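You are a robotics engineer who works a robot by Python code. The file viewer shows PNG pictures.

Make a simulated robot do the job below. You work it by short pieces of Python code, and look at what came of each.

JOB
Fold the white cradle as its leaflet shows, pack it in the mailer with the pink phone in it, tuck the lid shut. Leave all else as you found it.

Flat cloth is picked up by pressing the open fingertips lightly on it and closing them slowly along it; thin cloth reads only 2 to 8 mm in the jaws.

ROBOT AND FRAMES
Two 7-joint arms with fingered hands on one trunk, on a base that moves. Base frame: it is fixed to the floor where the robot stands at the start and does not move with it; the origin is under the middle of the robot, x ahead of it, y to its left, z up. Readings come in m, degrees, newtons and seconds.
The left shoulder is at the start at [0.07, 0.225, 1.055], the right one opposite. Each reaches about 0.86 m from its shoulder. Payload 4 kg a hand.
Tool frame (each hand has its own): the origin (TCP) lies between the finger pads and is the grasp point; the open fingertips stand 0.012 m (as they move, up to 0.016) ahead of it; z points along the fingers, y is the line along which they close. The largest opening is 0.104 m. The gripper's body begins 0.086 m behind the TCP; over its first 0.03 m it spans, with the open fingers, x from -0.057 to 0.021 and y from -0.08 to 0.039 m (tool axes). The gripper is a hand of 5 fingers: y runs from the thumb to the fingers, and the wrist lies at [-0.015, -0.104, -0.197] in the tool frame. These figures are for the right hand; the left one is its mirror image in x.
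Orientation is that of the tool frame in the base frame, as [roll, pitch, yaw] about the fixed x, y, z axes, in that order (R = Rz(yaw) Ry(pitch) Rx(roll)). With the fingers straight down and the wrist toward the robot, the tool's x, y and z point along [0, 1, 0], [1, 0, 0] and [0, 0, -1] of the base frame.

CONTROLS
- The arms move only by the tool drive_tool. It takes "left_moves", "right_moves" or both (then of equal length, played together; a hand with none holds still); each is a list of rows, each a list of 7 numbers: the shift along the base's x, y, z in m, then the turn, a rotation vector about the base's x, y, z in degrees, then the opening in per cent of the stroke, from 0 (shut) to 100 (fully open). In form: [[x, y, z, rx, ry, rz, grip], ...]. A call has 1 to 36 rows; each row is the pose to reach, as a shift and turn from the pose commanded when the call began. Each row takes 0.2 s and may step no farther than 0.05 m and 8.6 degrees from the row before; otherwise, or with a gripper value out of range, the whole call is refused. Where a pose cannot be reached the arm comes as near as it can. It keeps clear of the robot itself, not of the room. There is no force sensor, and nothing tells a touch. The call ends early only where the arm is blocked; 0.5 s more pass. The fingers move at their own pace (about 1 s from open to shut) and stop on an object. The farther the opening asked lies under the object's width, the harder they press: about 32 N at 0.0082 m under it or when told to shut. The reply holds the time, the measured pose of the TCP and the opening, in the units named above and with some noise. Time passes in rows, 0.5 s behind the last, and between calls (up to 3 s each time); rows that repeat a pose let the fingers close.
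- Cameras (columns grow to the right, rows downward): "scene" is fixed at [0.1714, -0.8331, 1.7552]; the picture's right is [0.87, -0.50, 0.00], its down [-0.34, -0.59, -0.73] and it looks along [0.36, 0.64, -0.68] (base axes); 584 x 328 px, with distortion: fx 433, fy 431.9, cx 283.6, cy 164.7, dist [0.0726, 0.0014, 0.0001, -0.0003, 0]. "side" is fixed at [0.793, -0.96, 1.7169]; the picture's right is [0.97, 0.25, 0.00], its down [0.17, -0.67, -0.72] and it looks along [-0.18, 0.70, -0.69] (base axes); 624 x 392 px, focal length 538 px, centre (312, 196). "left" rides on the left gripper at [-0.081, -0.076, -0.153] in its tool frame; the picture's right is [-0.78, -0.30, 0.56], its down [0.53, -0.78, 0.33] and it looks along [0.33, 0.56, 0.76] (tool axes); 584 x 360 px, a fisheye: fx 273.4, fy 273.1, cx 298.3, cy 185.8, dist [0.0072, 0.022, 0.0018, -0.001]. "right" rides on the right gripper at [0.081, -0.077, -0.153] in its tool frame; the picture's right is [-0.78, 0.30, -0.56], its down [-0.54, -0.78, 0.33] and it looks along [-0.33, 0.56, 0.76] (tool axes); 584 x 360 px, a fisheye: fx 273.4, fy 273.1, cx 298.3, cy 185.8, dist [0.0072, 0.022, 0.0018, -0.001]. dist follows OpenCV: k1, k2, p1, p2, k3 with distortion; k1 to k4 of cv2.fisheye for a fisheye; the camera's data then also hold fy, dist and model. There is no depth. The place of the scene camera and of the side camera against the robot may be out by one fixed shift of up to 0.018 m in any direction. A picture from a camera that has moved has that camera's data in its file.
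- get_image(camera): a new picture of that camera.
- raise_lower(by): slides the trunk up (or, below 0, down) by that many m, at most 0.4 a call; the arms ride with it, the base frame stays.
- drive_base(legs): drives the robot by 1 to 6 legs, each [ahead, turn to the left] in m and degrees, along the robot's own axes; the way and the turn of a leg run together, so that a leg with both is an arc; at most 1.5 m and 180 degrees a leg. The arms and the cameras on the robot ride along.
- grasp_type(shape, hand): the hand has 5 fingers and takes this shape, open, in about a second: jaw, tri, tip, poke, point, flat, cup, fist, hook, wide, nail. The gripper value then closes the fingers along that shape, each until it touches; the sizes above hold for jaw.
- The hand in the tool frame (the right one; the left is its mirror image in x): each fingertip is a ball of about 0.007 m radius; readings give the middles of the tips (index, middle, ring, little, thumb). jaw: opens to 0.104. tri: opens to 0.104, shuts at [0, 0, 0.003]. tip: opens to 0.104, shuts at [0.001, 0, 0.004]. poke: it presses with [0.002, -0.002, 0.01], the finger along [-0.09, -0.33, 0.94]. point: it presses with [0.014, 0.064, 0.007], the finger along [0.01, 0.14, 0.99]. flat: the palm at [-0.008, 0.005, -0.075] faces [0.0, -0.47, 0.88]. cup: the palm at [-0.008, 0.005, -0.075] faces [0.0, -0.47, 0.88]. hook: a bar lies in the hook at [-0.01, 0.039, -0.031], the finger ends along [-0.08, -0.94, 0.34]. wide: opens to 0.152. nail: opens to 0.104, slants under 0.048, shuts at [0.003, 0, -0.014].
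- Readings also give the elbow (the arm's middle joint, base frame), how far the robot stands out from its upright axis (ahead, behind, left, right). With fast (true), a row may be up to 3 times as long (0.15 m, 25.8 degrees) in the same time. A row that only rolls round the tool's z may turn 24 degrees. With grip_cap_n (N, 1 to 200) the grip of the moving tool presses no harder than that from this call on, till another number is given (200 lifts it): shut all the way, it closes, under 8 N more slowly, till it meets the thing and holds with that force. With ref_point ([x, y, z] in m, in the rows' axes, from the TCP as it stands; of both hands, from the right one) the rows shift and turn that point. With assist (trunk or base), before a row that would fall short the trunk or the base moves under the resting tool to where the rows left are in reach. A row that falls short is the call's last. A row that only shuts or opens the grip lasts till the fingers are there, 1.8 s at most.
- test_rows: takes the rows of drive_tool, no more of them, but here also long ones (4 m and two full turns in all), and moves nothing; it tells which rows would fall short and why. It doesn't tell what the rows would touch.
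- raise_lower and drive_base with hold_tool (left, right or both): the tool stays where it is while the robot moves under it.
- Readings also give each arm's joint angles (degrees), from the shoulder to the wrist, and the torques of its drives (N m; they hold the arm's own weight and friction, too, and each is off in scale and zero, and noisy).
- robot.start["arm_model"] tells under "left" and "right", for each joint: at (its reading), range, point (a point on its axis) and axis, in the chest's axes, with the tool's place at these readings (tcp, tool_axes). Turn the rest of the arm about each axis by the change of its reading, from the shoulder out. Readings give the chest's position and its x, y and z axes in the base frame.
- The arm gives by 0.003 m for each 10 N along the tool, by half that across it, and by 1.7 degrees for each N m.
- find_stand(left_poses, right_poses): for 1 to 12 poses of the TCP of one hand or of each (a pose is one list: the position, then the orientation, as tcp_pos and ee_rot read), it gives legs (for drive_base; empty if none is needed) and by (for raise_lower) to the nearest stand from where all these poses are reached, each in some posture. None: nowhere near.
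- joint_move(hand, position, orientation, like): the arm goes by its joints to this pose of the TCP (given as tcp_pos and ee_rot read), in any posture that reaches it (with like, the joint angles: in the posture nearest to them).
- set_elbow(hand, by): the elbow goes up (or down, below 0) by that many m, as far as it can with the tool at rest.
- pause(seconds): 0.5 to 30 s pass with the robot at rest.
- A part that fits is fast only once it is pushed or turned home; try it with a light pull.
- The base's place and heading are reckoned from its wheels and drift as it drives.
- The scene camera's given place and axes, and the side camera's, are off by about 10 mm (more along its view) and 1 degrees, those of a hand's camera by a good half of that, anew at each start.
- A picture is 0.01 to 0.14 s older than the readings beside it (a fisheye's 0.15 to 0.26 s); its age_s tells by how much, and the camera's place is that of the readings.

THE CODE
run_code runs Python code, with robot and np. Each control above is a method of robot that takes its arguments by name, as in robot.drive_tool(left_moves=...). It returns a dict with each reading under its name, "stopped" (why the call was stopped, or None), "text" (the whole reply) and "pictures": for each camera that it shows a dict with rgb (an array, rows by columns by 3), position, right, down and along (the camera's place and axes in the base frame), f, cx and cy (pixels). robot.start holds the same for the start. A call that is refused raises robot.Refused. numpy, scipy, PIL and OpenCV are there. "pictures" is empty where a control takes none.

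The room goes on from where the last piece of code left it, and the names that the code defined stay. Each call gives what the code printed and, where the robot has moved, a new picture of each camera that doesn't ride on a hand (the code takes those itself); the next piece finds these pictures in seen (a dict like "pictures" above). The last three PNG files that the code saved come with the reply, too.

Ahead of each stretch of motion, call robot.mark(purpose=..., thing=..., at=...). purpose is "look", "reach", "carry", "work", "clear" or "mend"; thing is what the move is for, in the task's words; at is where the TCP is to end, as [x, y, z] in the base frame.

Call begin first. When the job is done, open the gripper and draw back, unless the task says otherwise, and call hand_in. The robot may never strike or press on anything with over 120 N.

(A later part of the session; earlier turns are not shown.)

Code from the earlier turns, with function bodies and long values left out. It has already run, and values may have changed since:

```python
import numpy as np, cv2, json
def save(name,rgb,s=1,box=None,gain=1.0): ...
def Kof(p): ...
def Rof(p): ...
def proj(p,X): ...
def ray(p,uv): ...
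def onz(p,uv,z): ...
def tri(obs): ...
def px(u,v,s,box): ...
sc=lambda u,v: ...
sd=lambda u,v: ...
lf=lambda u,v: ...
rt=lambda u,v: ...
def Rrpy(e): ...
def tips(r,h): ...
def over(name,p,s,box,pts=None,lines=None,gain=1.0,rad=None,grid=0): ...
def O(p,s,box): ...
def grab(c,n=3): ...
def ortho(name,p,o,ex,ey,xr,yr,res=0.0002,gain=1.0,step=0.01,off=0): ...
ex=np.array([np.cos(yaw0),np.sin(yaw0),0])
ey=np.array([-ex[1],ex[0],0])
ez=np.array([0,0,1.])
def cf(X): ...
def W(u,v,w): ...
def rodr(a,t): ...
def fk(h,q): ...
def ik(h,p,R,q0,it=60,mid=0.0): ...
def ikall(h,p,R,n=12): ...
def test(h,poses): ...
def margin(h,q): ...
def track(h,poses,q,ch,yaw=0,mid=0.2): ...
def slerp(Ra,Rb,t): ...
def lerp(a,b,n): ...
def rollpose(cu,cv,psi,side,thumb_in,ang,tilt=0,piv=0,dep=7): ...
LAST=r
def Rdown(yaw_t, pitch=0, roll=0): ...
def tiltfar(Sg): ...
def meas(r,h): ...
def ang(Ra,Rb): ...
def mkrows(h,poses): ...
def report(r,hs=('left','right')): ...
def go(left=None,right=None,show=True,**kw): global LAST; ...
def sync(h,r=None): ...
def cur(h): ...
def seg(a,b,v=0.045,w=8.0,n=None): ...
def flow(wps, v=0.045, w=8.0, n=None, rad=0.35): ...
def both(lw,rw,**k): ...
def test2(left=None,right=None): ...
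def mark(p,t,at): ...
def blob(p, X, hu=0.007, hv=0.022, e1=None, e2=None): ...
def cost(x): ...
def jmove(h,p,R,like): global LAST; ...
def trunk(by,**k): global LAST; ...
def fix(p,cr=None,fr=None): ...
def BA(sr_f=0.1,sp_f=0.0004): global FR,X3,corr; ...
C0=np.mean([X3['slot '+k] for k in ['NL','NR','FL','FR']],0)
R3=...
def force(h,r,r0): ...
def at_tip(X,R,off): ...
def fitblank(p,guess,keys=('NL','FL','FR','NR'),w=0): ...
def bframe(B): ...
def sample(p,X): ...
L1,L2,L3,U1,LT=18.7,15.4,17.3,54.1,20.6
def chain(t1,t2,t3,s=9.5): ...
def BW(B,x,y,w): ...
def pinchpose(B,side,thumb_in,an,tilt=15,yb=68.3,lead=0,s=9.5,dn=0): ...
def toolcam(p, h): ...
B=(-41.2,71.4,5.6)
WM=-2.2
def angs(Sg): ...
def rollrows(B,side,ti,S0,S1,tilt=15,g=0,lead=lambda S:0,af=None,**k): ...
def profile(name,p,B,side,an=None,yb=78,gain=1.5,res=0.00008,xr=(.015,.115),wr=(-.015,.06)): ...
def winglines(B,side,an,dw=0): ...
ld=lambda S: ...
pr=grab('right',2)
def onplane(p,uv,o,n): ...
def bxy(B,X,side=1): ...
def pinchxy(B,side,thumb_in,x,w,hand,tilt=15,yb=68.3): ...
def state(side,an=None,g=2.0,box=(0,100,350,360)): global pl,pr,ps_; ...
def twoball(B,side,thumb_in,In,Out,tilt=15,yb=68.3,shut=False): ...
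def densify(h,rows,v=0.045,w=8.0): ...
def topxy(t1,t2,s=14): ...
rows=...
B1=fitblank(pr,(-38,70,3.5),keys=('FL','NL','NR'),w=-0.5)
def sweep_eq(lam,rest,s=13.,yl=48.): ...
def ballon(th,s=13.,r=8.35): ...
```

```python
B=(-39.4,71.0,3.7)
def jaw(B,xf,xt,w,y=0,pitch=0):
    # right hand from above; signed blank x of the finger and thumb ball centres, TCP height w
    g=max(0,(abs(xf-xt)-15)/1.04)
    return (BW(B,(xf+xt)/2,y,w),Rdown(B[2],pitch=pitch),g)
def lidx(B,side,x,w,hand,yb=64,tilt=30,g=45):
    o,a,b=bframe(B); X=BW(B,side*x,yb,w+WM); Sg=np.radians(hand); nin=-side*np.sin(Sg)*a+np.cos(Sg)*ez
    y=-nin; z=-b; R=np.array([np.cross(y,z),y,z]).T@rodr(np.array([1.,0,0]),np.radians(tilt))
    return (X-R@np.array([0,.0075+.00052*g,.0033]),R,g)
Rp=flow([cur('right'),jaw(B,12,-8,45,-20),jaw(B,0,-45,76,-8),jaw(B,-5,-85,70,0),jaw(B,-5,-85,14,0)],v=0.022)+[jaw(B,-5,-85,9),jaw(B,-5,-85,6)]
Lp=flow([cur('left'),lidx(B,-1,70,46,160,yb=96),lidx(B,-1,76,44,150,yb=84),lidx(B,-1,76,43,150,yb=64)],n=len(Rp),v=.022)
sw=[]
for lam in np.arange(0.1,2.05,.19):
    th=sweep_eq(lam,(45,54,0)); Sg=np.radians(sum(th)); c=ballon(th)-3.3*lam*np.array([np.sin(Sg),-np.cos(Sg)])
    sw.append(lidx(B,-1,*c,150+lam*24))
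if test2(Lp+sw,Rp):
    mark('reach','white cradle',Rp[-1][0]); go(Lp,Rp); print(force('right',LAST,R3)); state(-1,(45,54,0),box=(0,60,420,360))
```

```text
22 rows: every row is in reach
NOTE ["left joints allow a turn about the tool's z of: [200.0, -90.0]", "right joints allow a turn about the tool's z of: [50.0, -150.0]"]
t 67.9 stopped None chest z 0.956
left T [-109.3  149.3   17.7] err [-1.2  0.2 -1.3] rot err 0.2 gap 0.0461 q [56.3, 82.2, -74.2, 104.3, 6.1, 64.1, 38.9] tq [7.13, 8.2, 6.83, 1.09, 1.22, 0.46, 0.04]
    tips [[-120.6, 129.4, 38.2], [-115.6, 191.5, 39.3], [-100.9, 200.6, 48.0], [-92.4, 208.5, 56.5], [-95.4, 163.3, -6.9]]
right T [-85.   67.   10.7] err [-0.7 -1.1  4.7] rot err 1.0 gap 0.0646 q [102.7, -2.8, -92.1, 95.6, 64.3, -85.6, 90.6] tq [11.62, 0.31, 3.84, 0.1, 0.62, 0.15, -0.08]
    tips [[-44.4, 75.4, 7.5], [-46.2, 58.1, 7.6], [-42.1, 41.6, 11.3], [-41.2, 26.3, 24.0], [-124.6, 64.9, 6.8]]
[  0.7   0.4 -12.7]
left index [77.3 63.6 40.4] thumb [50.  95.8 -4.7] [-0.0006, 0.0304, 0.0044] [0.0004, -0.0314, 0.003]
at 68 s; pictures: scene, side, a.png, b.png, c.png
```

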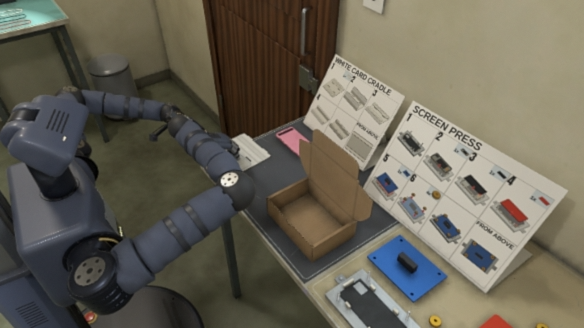

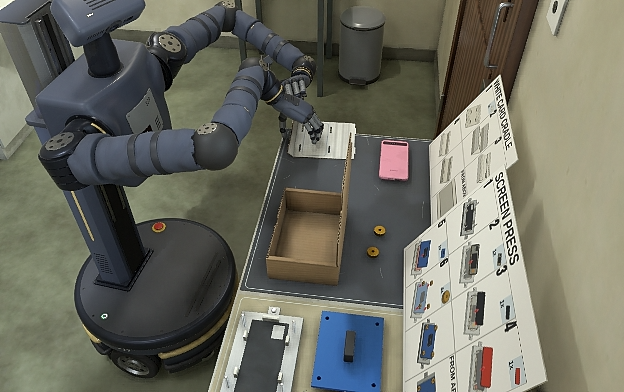

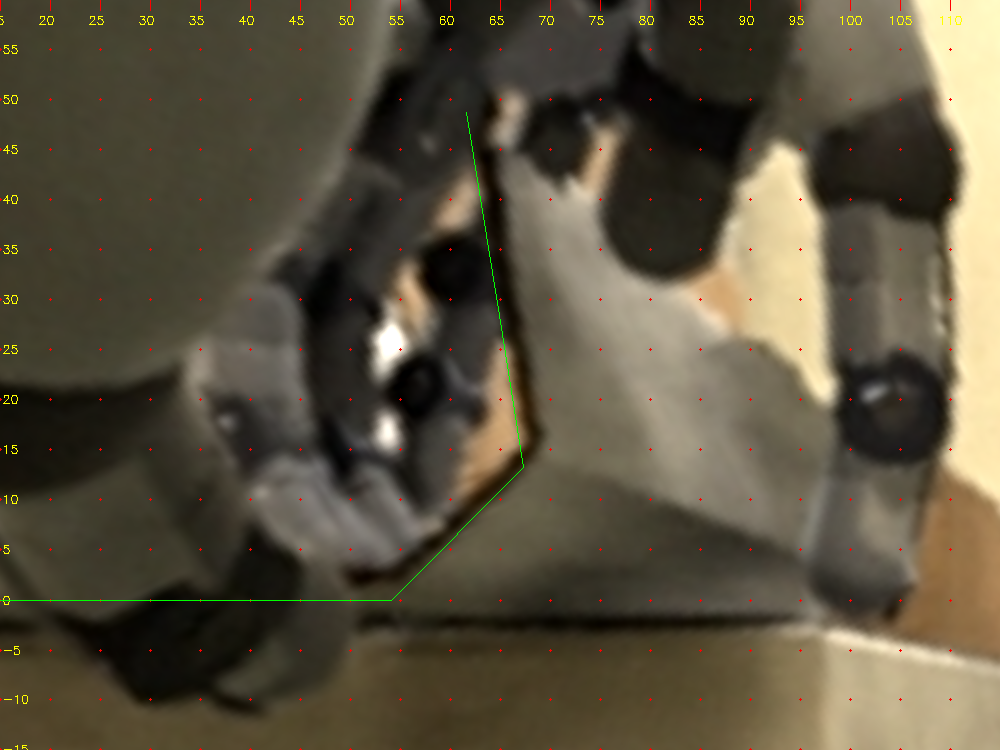

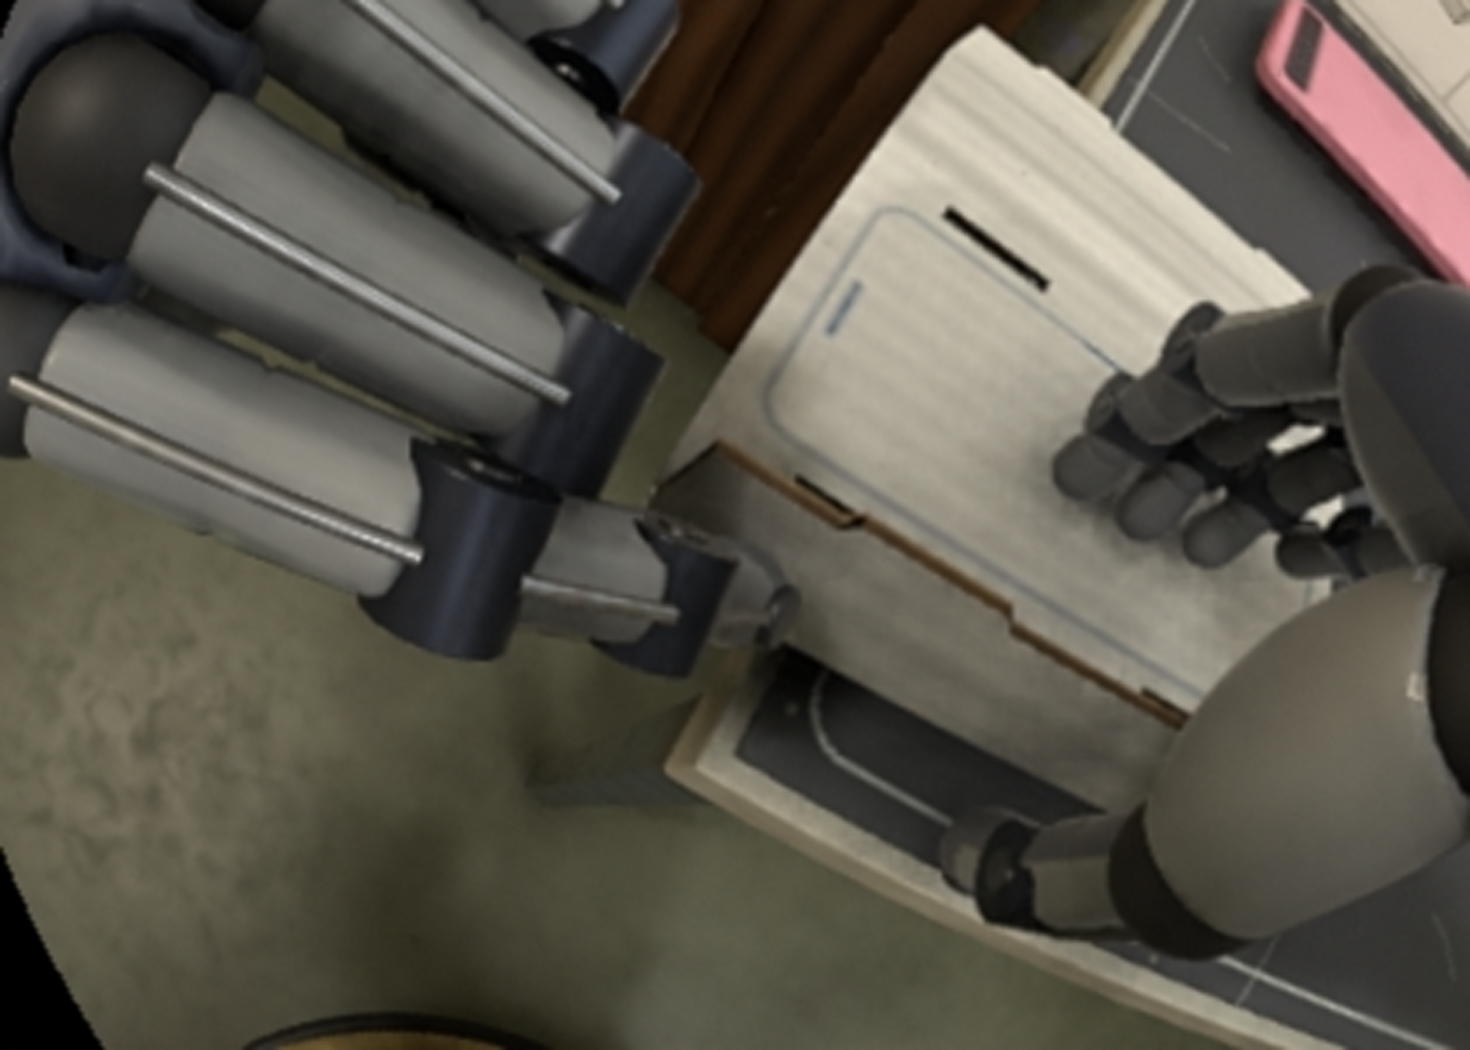

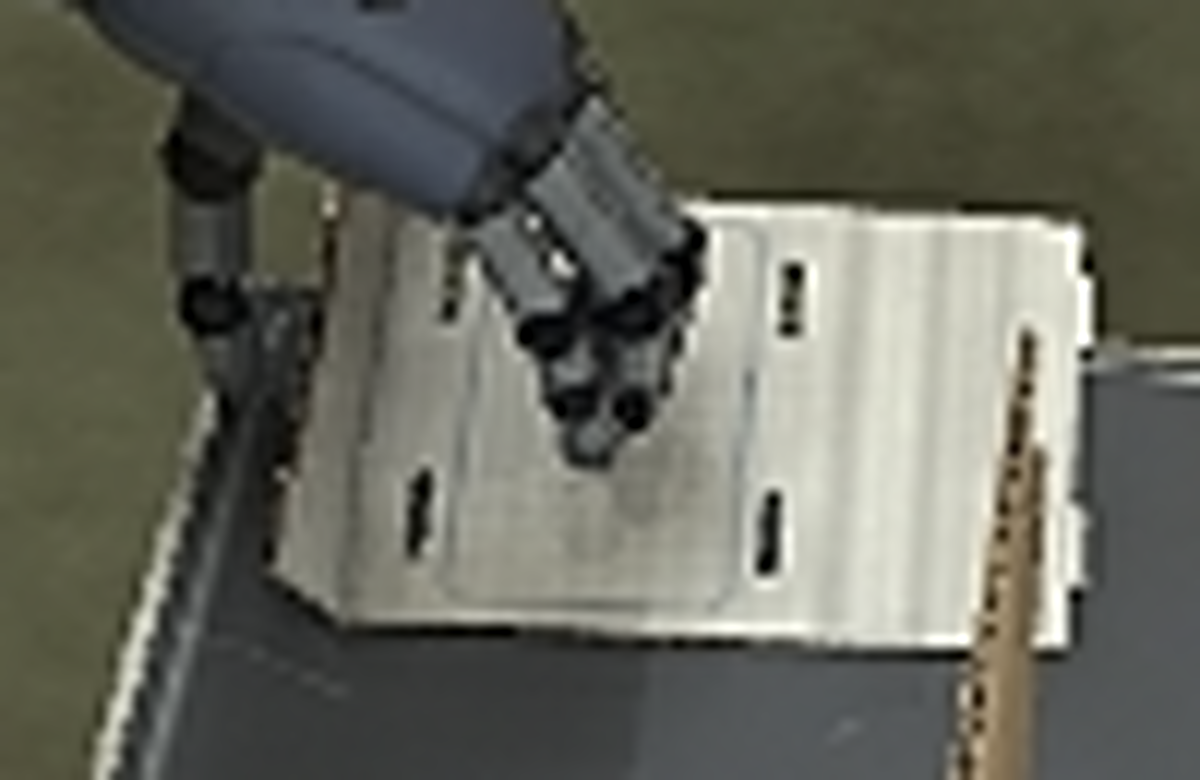

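```python
sw=[]
for lam in np.arange(0.0,2.05,.185):
    th=sweep_eq(lam,(45,54,0)); Sg=np.radians(sum(th)); c=ballon(th,s=13.5)-3.3*lam*np.array([np.sin(Sg),-np.cos(Sg)])+np.array([0,1.5*(1-lam/2)])
    sw.append(lidx(B,-1,*c,150+lam*24))
print(c,th)
mark('work','white cradle',sw[-1][0]); go(left=sw); state(-1,th,box=(0,60,420,360))
```

```text
[31.567  12.7128] [ 72.6191 108.5123  26.455 ]
NOTE ["left joints allow a turn about the tool's z of: [280.0, -50.0]"]
t 70.8 stopped None chest z 0.956
left T [-83.6 151.4 -10.4] err [0.7 0.8 2.9] rot err 0.2 gap 0.0465 q [57.6, 74.8, -79.1, 93.6, 8.9, 63.0, 82.9] tq [7.38, 8.31, 5.12, 1.4, 0.26, 0.32, -0.11]
    tips [[-75.2, 133.2, 12.6], [-72.4, 194.8, 6.4], [-56.5, 204.0, 0.6], [-44.7, 212.1, -0.6], [-93.3, 163.8, -37.7]]
left index [31.7 64.4 14.8] thumb [ 47.8  96.1 -35.5] [-0.0006, 0.0302, 0.0041] [0.0004, -0.0314, 0.003]
at 71 s; pictures: scene, side, a.png, b.png, c.png
```

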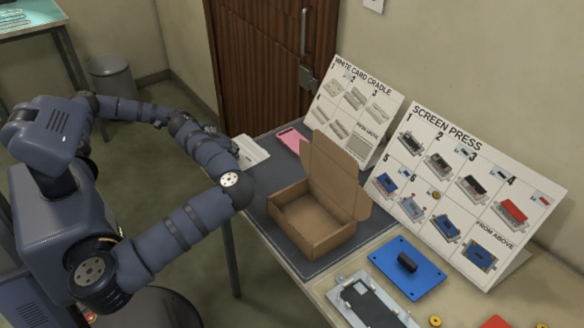

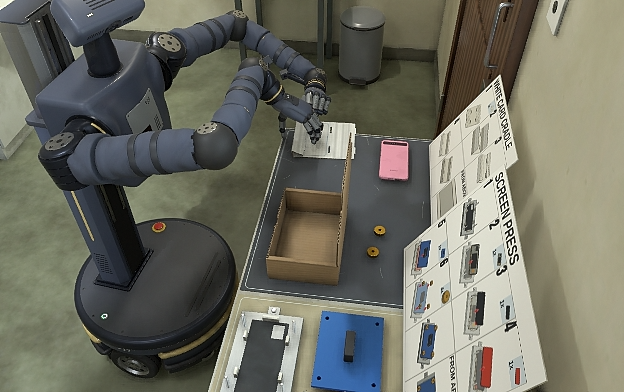

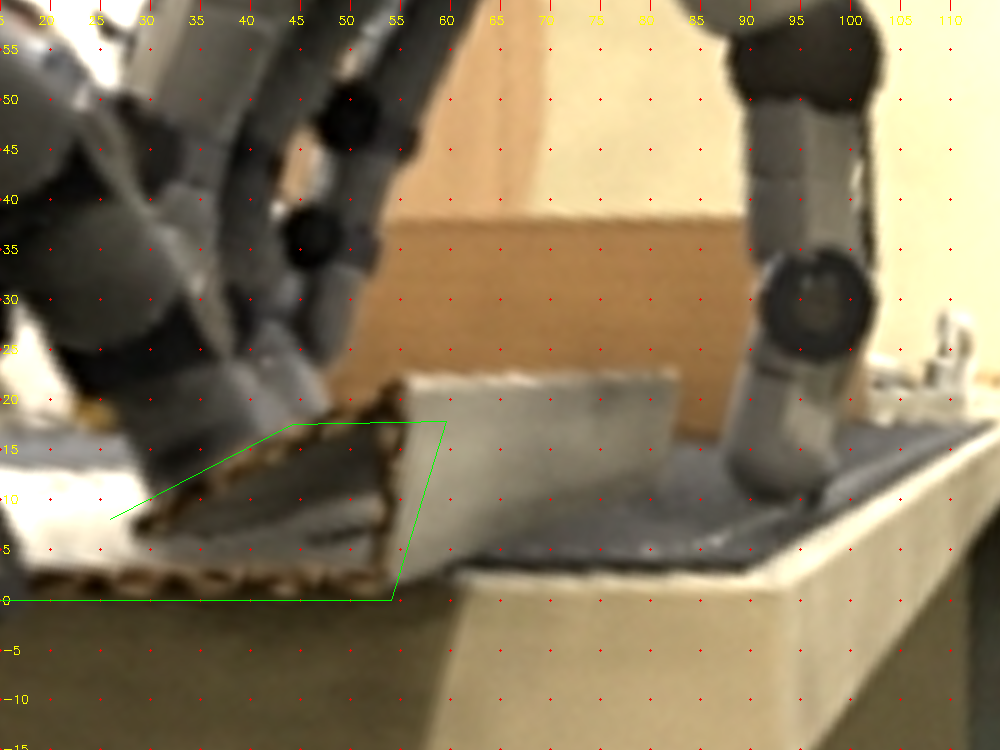

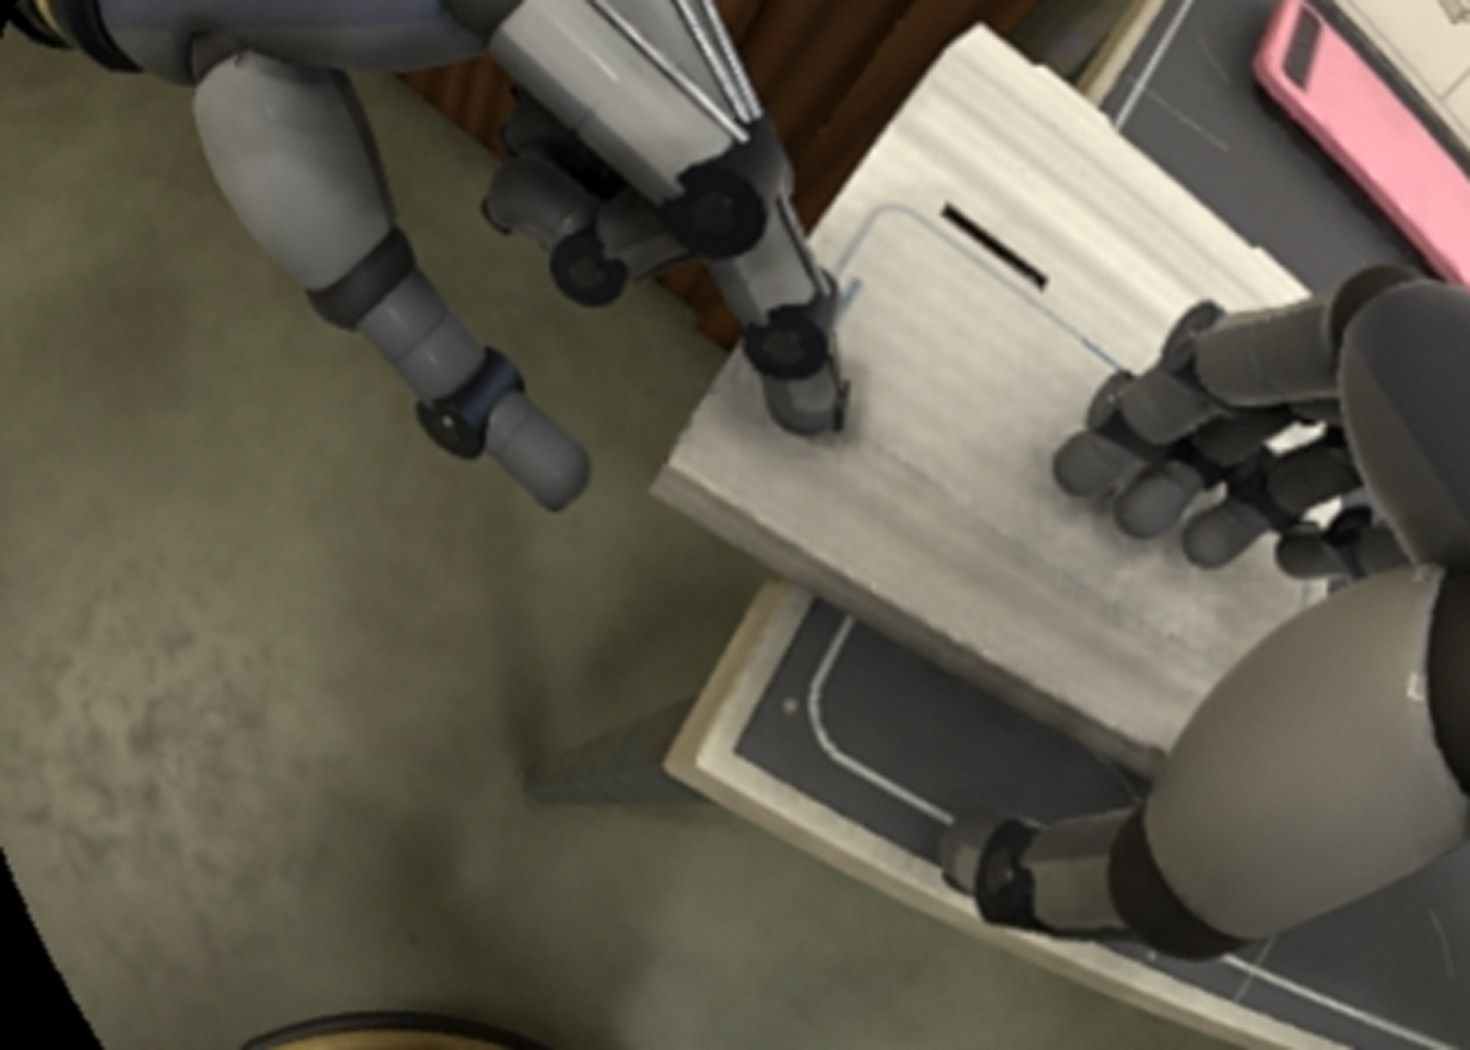

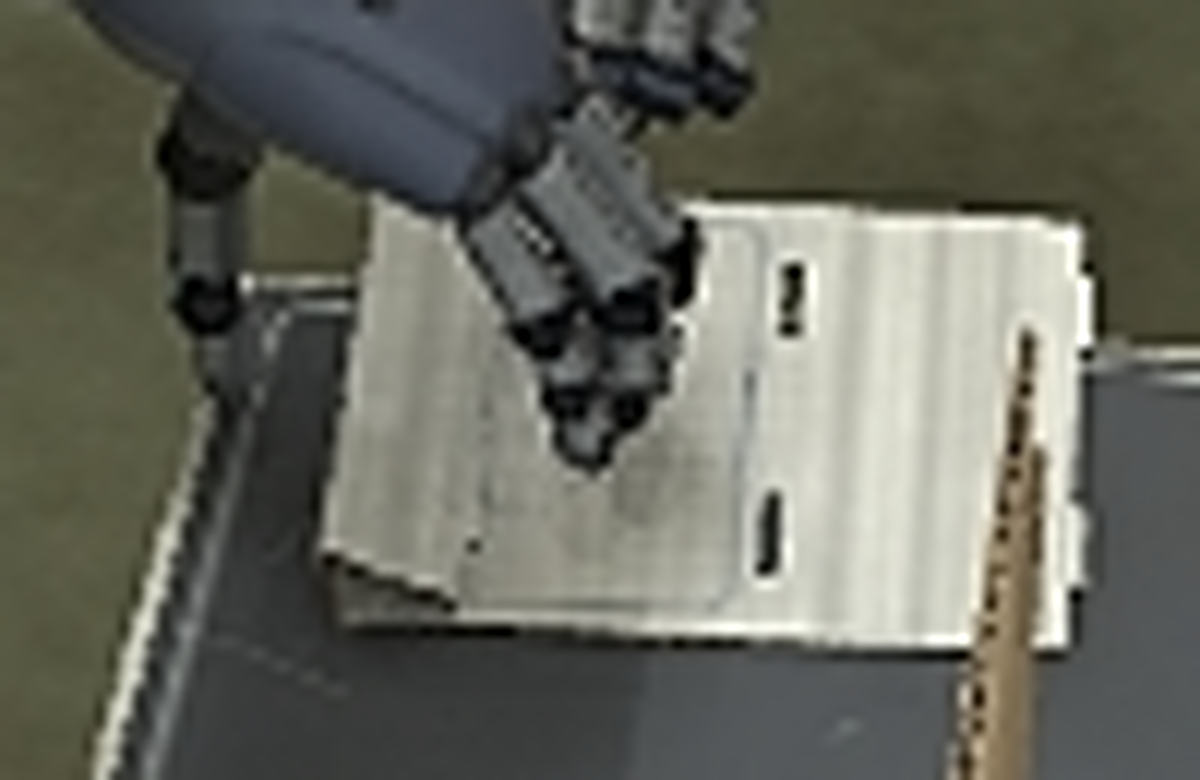

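```python
Rp=[jaw(B,-9,-80,5.5),jaw(B,-14,-74,5),jaw(B,-19,-68,4.5),jaw(B,-22.5,-65,4.5),jaw(B,-25,-63,4.5)]
mark('work','white cradle',Rp[-1][0]); go(right=Rp,grip_cap_n=28)
def rtips(side): 
    T=tips(LAST,'right'); print('right tips',[list(map(float,bxy(B,t,side))) for t in T],'force',force('right',LAST,R3))
rtips(-1); state(-1,None,box=(100,120,400,340))
```

```text
NOTE ["right joints allow a turn about the tool's z of: [50.0, -150.0]"]
t 73.7 stopped None chest z 0.9569
right T [-83.6  68.7  12. ] err [-0.3  0.5  7.5] rot err 1.1 gap 0.0254 q [102.5, -2.7, -92.0, 95.5, 64.3, -85.3, 90.4] tq [10.62, 1.76, 3.18, -0.11, 0.43, 0.06, -0.06]
    tips [[-66.1, 75.7, 9.2], [-63.3, 59.3, 9.7], [-62.9, 42.6, 13.3], [-61.5, 27.3, 23.6], [-102.5, 67.5, 10.1]]
right tips [[26.3, 6.4, 11.4], [24.6, -10.2, 11.9], [25.3, -26.8, 15.5], [24.9, -42.1, 25.8], [63.2, 0.6, 12.3]] force [  2.6   0.3 -14.6]
left index [30.6 64.6 14.5] thumb [ 48.   95.8 -35.4] [0.0008, 0.03, 0.0038] [0.0004, -0.0314, 0.003]
at 74 s; pictures: scene, side, a.png, b.png, c.png
```

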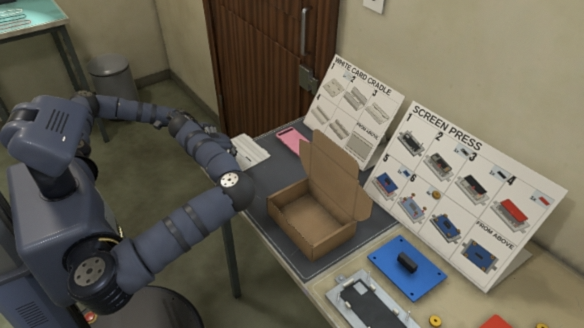

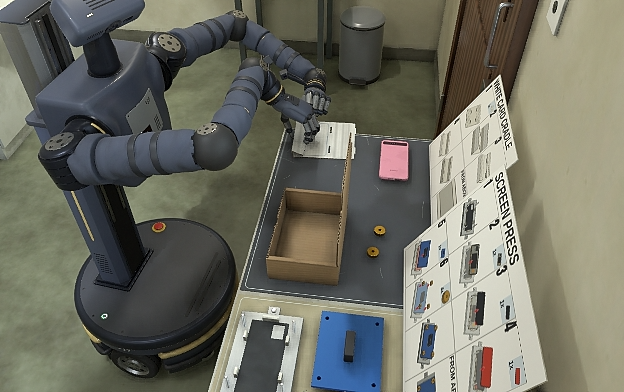

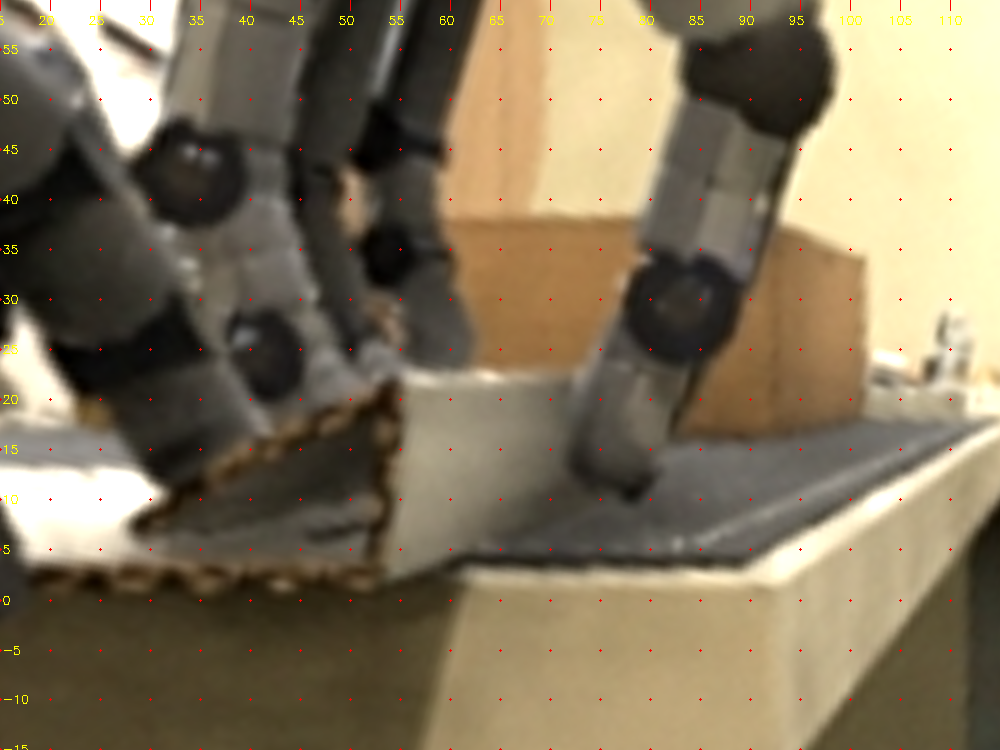

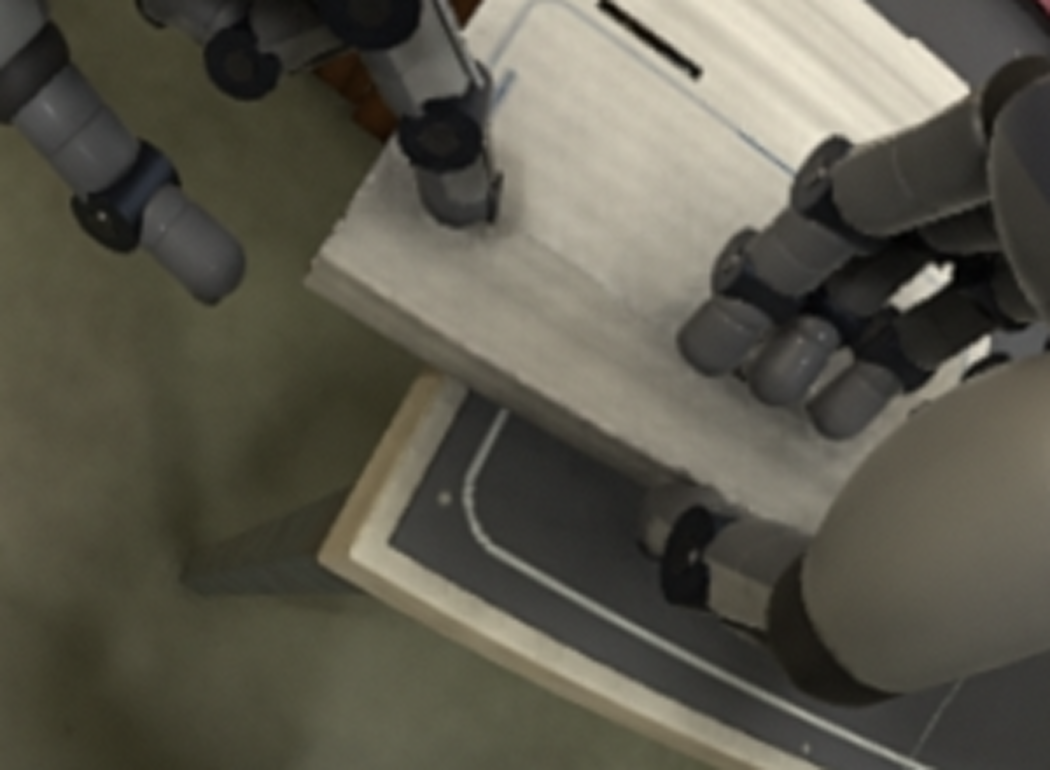

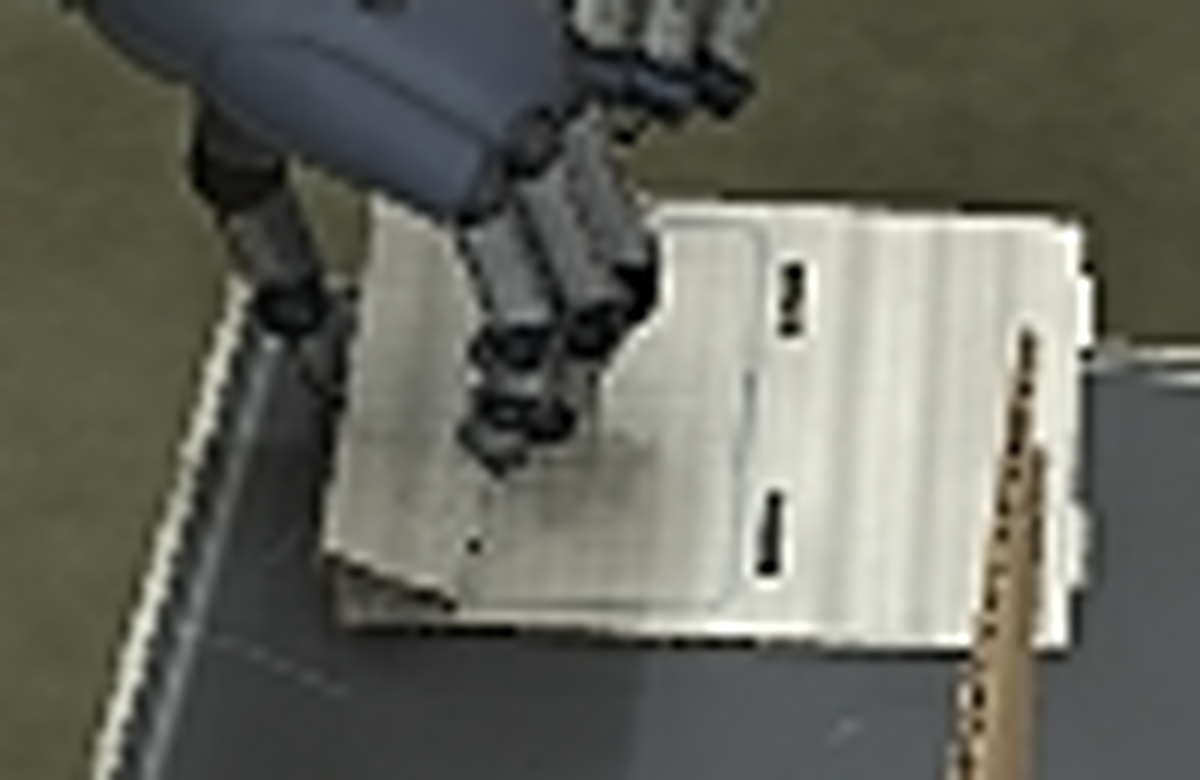

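```python
state(-1,(88,116,16))
rtips(-1)
print(LAST['text'])
```

```text
left index [30.6 64.6 14.5] thumb [ 48.   95.8 -35.4] [0.0008, 0.03, 0.0038] [0.0004, -0.0314, 0.003]
right tips [[26.3, 6.4, 11.4], [24.6, -10.2, 11.9], [25.3, -26.8, 15.5], [24.9, -42.1, 25.8], [63.2, 0.6, 12.3]] force [  2.6   0.3 -14.6]
clock: 73.7
left_tcp_pos: [0.4617, 0.2364, 0.7941]
left_ee_rot: [119.8, 18.8, 9.9]
left_finger_gap: 0.0465
left_shape: tip
left_fingertips: [[0.0008, 0.03, 0.0038], [0.0076, -0.0036, -0.0471], [0.0251, -0.0078, -0.0542], [0.0371, -0.009, -0.062], [0.0004, -0.0314, 0.003]]
left_joint angles: [57.5, 74.9, -79.0, 93.7, 9.1, 62.9, 82.7]
left_joint torques: [7.15, 8.3, 5.21, 1.23, 0.17, 0.43, -0.06]
left_elbow: [0.1596, 0.5362, 0.9026]
right_tcp_pos: [0.4709, 0.1545, 0.8164]
right_ee_rot: [179.0, -0.3, 100.2]
right_finger_gap: 0.0254
right_shape: jaw
right_fingertips: [[0.0058, 0.0179, 0.0032], [-0.0108, 0.0196, 0.0026], [-0.0274, 0.0189, -0.0011], [-0.0427, 0.0194, -0.0115], [0.0001, -0.019, 0.0016]]
right_joint angles: [102.5, -2.7, -92.0, 95.5, 64.3, -85.3, 90.4]
right_joint torques: [10.62, 1.76, 3.18, -0.11, 0.43, 0.06, -0.06]
right_elbow: [0.3931, -0.1897, 1.0275]
right joints allow a turn about the tool's z of: [50.0, -150.0]
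trunk travel left (down, up): [-0.45, 0.49]
robot x, y, heading: [-0.0001, 0.0012, -0.1]
stands out: [0.531, 0.27, 0.601, 0.308]
chest position: [-0.0019, -0.0012, 0.9569]
chest axes: [[1.0, 0.0, 0.0018], [0.0, 1.0, 0.0008], [-0.0018, -0.0008, 1.0]]
at 74 s; pictures: a.png, b.png, c.png
```

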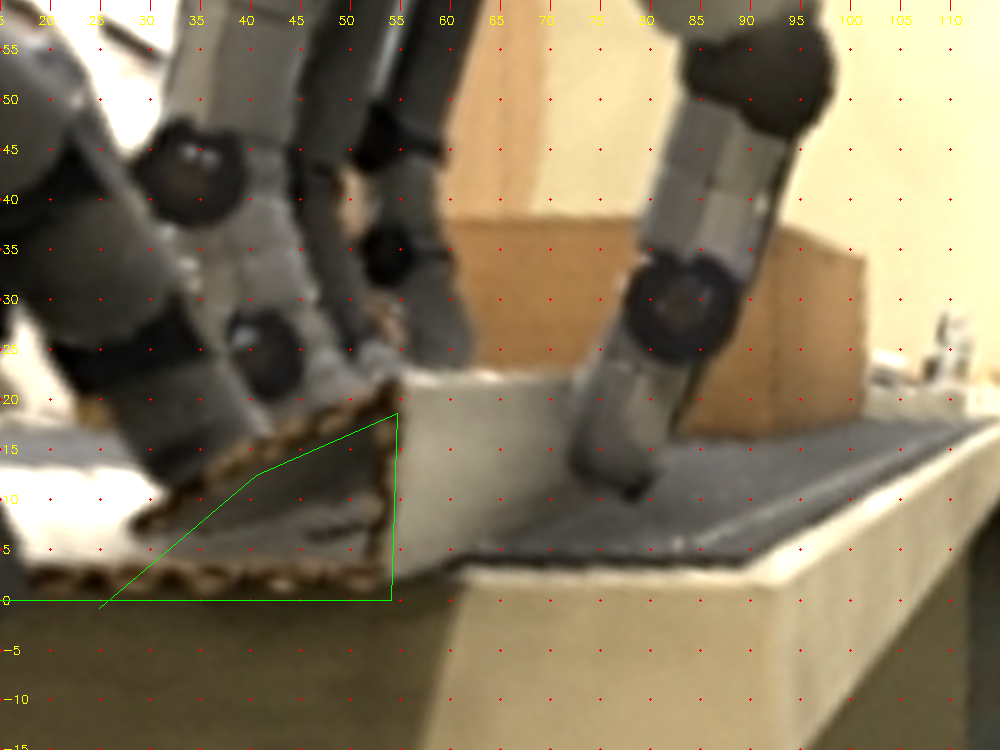

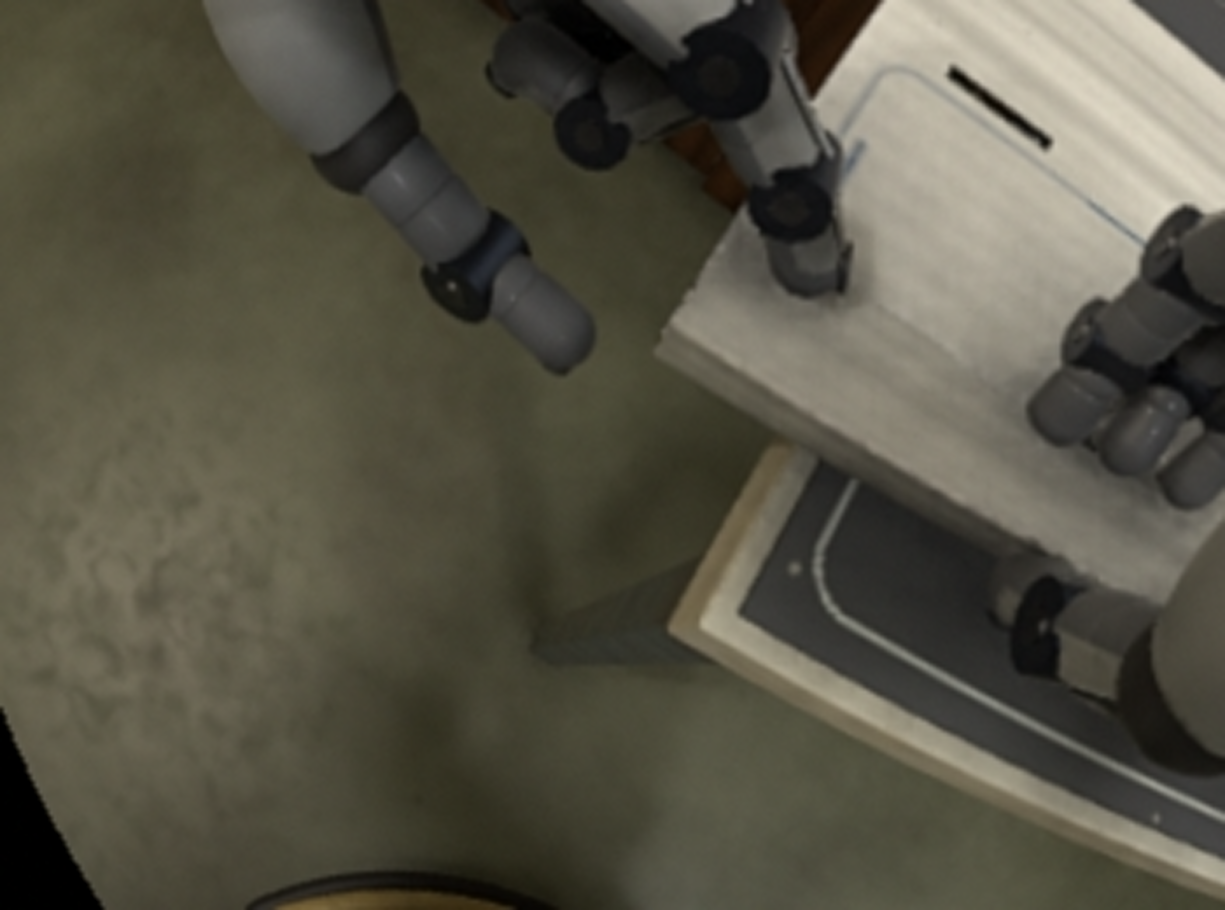

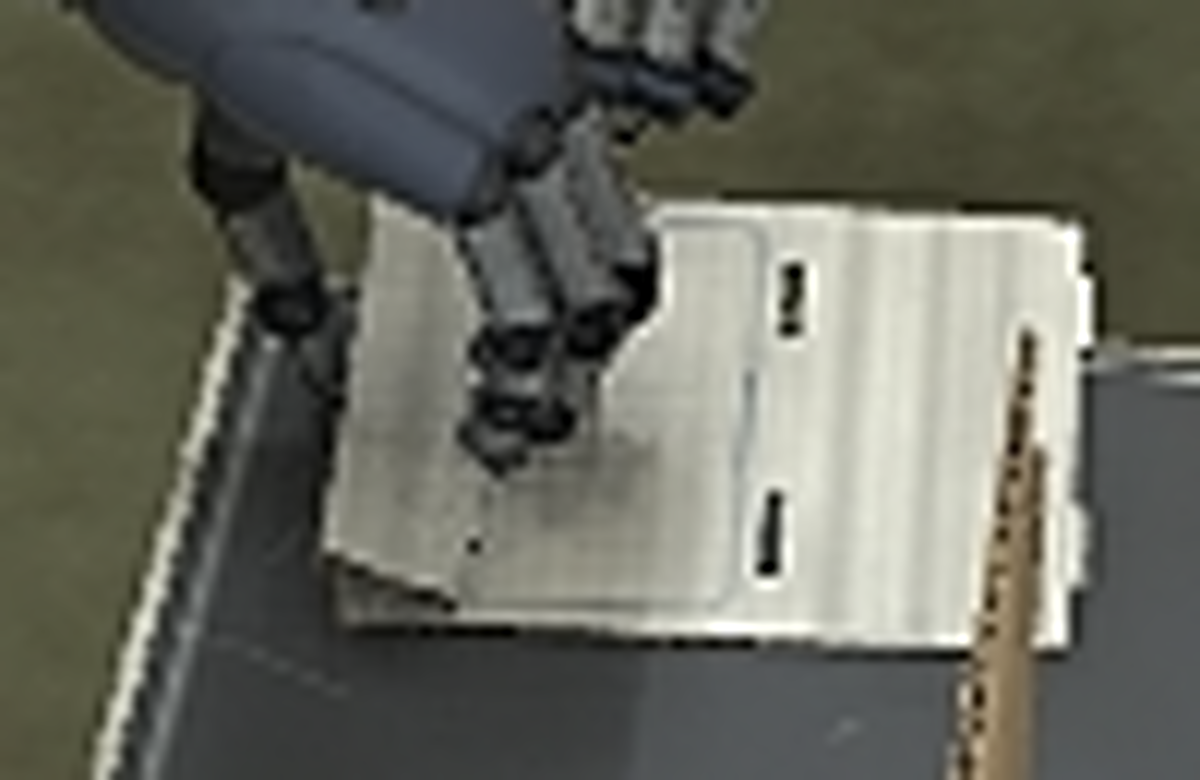

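```python
Lw=flow([cur('left'),lidx(B,-1,26,28,199,yb=68),lidx(B,-1,28,40,199,yb=72)],v=0.015)
j1=jaw(B,-35,-58,4.5)
p0=cur('right')
Rw=[p0]*2+[(p0[0]+(j1[0]-p0[0])*t,j1[1],j1[2]) for t in (0.4,0.8,1,1,1,1)]
print(len(Lw),j1[2])
mark('work','white cradle',j1[0])
r=go(left=Lw,right=Rw)
print(r['text'])
state(-1,(90,90,90)); rtips(-1)
```

```text
3 7.692307692307692
NOTE ["left joints allow a turn about the tool's z of: [280.0, -50.0]", "right joints allow a turn about the tool's z of: [50.0, -150.0]"]
t 75.5 stopped None chest z 0.9573
left T [-81.2 157.6  13.9] err [ 0.2 -1.1 -0.1] rot err 0.2 gap 0.0462 q [59.7, 76.6, -77.8, 94.4, 8.3, 63.3, 86.6] tq [8.77, 7.41, 6.95, 1.07, 1.16, 0.51, -0.03]
    tips [[-71.7, 139.3, 35.9], [-70.2, 201.0, 30.8], [-54.2, 210.3, 25.1], [-42.4, 218.5, 23.9], [-90.9, 170.1, -13.4]]
right T [-83.9  68.7  12.3] err [1.9 0.7 7.8] rot err 1.0 gap 0.0291 q [102.5, -2.7, -91.9, 95.8, 64.3, -85.5, 90.7] tq [10.09, 0.78, 3.1, 1.18, 0.95, -0.02, -0.23]
    tips [[-65.4, 76.7, 9.0], [-62.2, 59.2, 9.1], [-64.3, 43.0, 13.0], [-62.0, 27.3, 23.8], [-104.2, 67.1, 9.5]]
clock: 75.5
left_tcp_pos: [0.4636, 0.2432, 0.8183]
left_ee_rot: [120.0, 18.8, 10.0]
left_finger_gap: 0.0462
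left_shape: tip
left_fingertips: [[0.0007, 0.0298, 0.0046], [0.0076, -0.0036, -0.0471], [0.0251, -0.0078, -0.0542], [0.0371, -0.009, -0.062], [0.0004, -0.0314, 0.003]]
left_joint angles: [59.7, 76.6, -77.8, 94.4, 8.3, 63.3, 86.6]
left_joint torques: [8.77, 7.41, 6.95, 1.07, 1.16, 0.51, -0.03]
left_elbow: [0.1563, 0.5422, 0.9117]
right_tcp_pos: [0.4706, 0.1545, 0.8167]
right_ee_rot: [179.1, -0.4, 100.0]
right_finger_gap: 0.0291
right_shape: jaw
right_fingertips: [[0.0067, 0.0189, 0.0037], [-0.0109, 0.021, 0.0035], [-0.0269, 0.0179, -0.0006], [-0.0427, 0.0194, -0.0115], [-0.0003, -0.0204, 0.0025]]
right_joint angles: [102.5, -2.7, -91.9, 95.8, 64.3, -85.5, 90.7]
right_joint torques: [10.09, 0.78, 3.1, 1.18, 0.95, -0.02, -0.23]
right_elbow: [0.3931, -0.1897, 1.0275]
left joints allow a turn about the tool's z of: [280.0, -50.0]
right joints allow a turn about the tool's z of: [50.0, -150.0]
trunk travel left (down, up): [-0.45, 0.49]
robot x, y, heading: [-0.0001, 0.0012, -0.1]
stands out: [0.532, 0.27, 0.604, 0.308]
chest position: [-0.0013, 0.0007, 0.9573]
chest axes: [[1.0, 0.0, 0.001], [0.0, 1.0, 0.0003], [-0.001, -0.0003, 1.0]]
left index [27.9 70.3 38.1] thumb [ 45.  102.3 -11.2] [0.0007, 0.0298, 0.0046] [0.0004, -0.0314, 0.003]
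right tips [[25.6, 7.3, 11.2], [23.5, -10.3, 11.3], [26.7, -26.3, 15.2], [25.3, -42.2, 26.0], [64.9, 0.3, 11.7]] force [ -0.5  -0.7 -14.7]
at 76 s; pictures: scene, side, a.png, b.png, c.png
```

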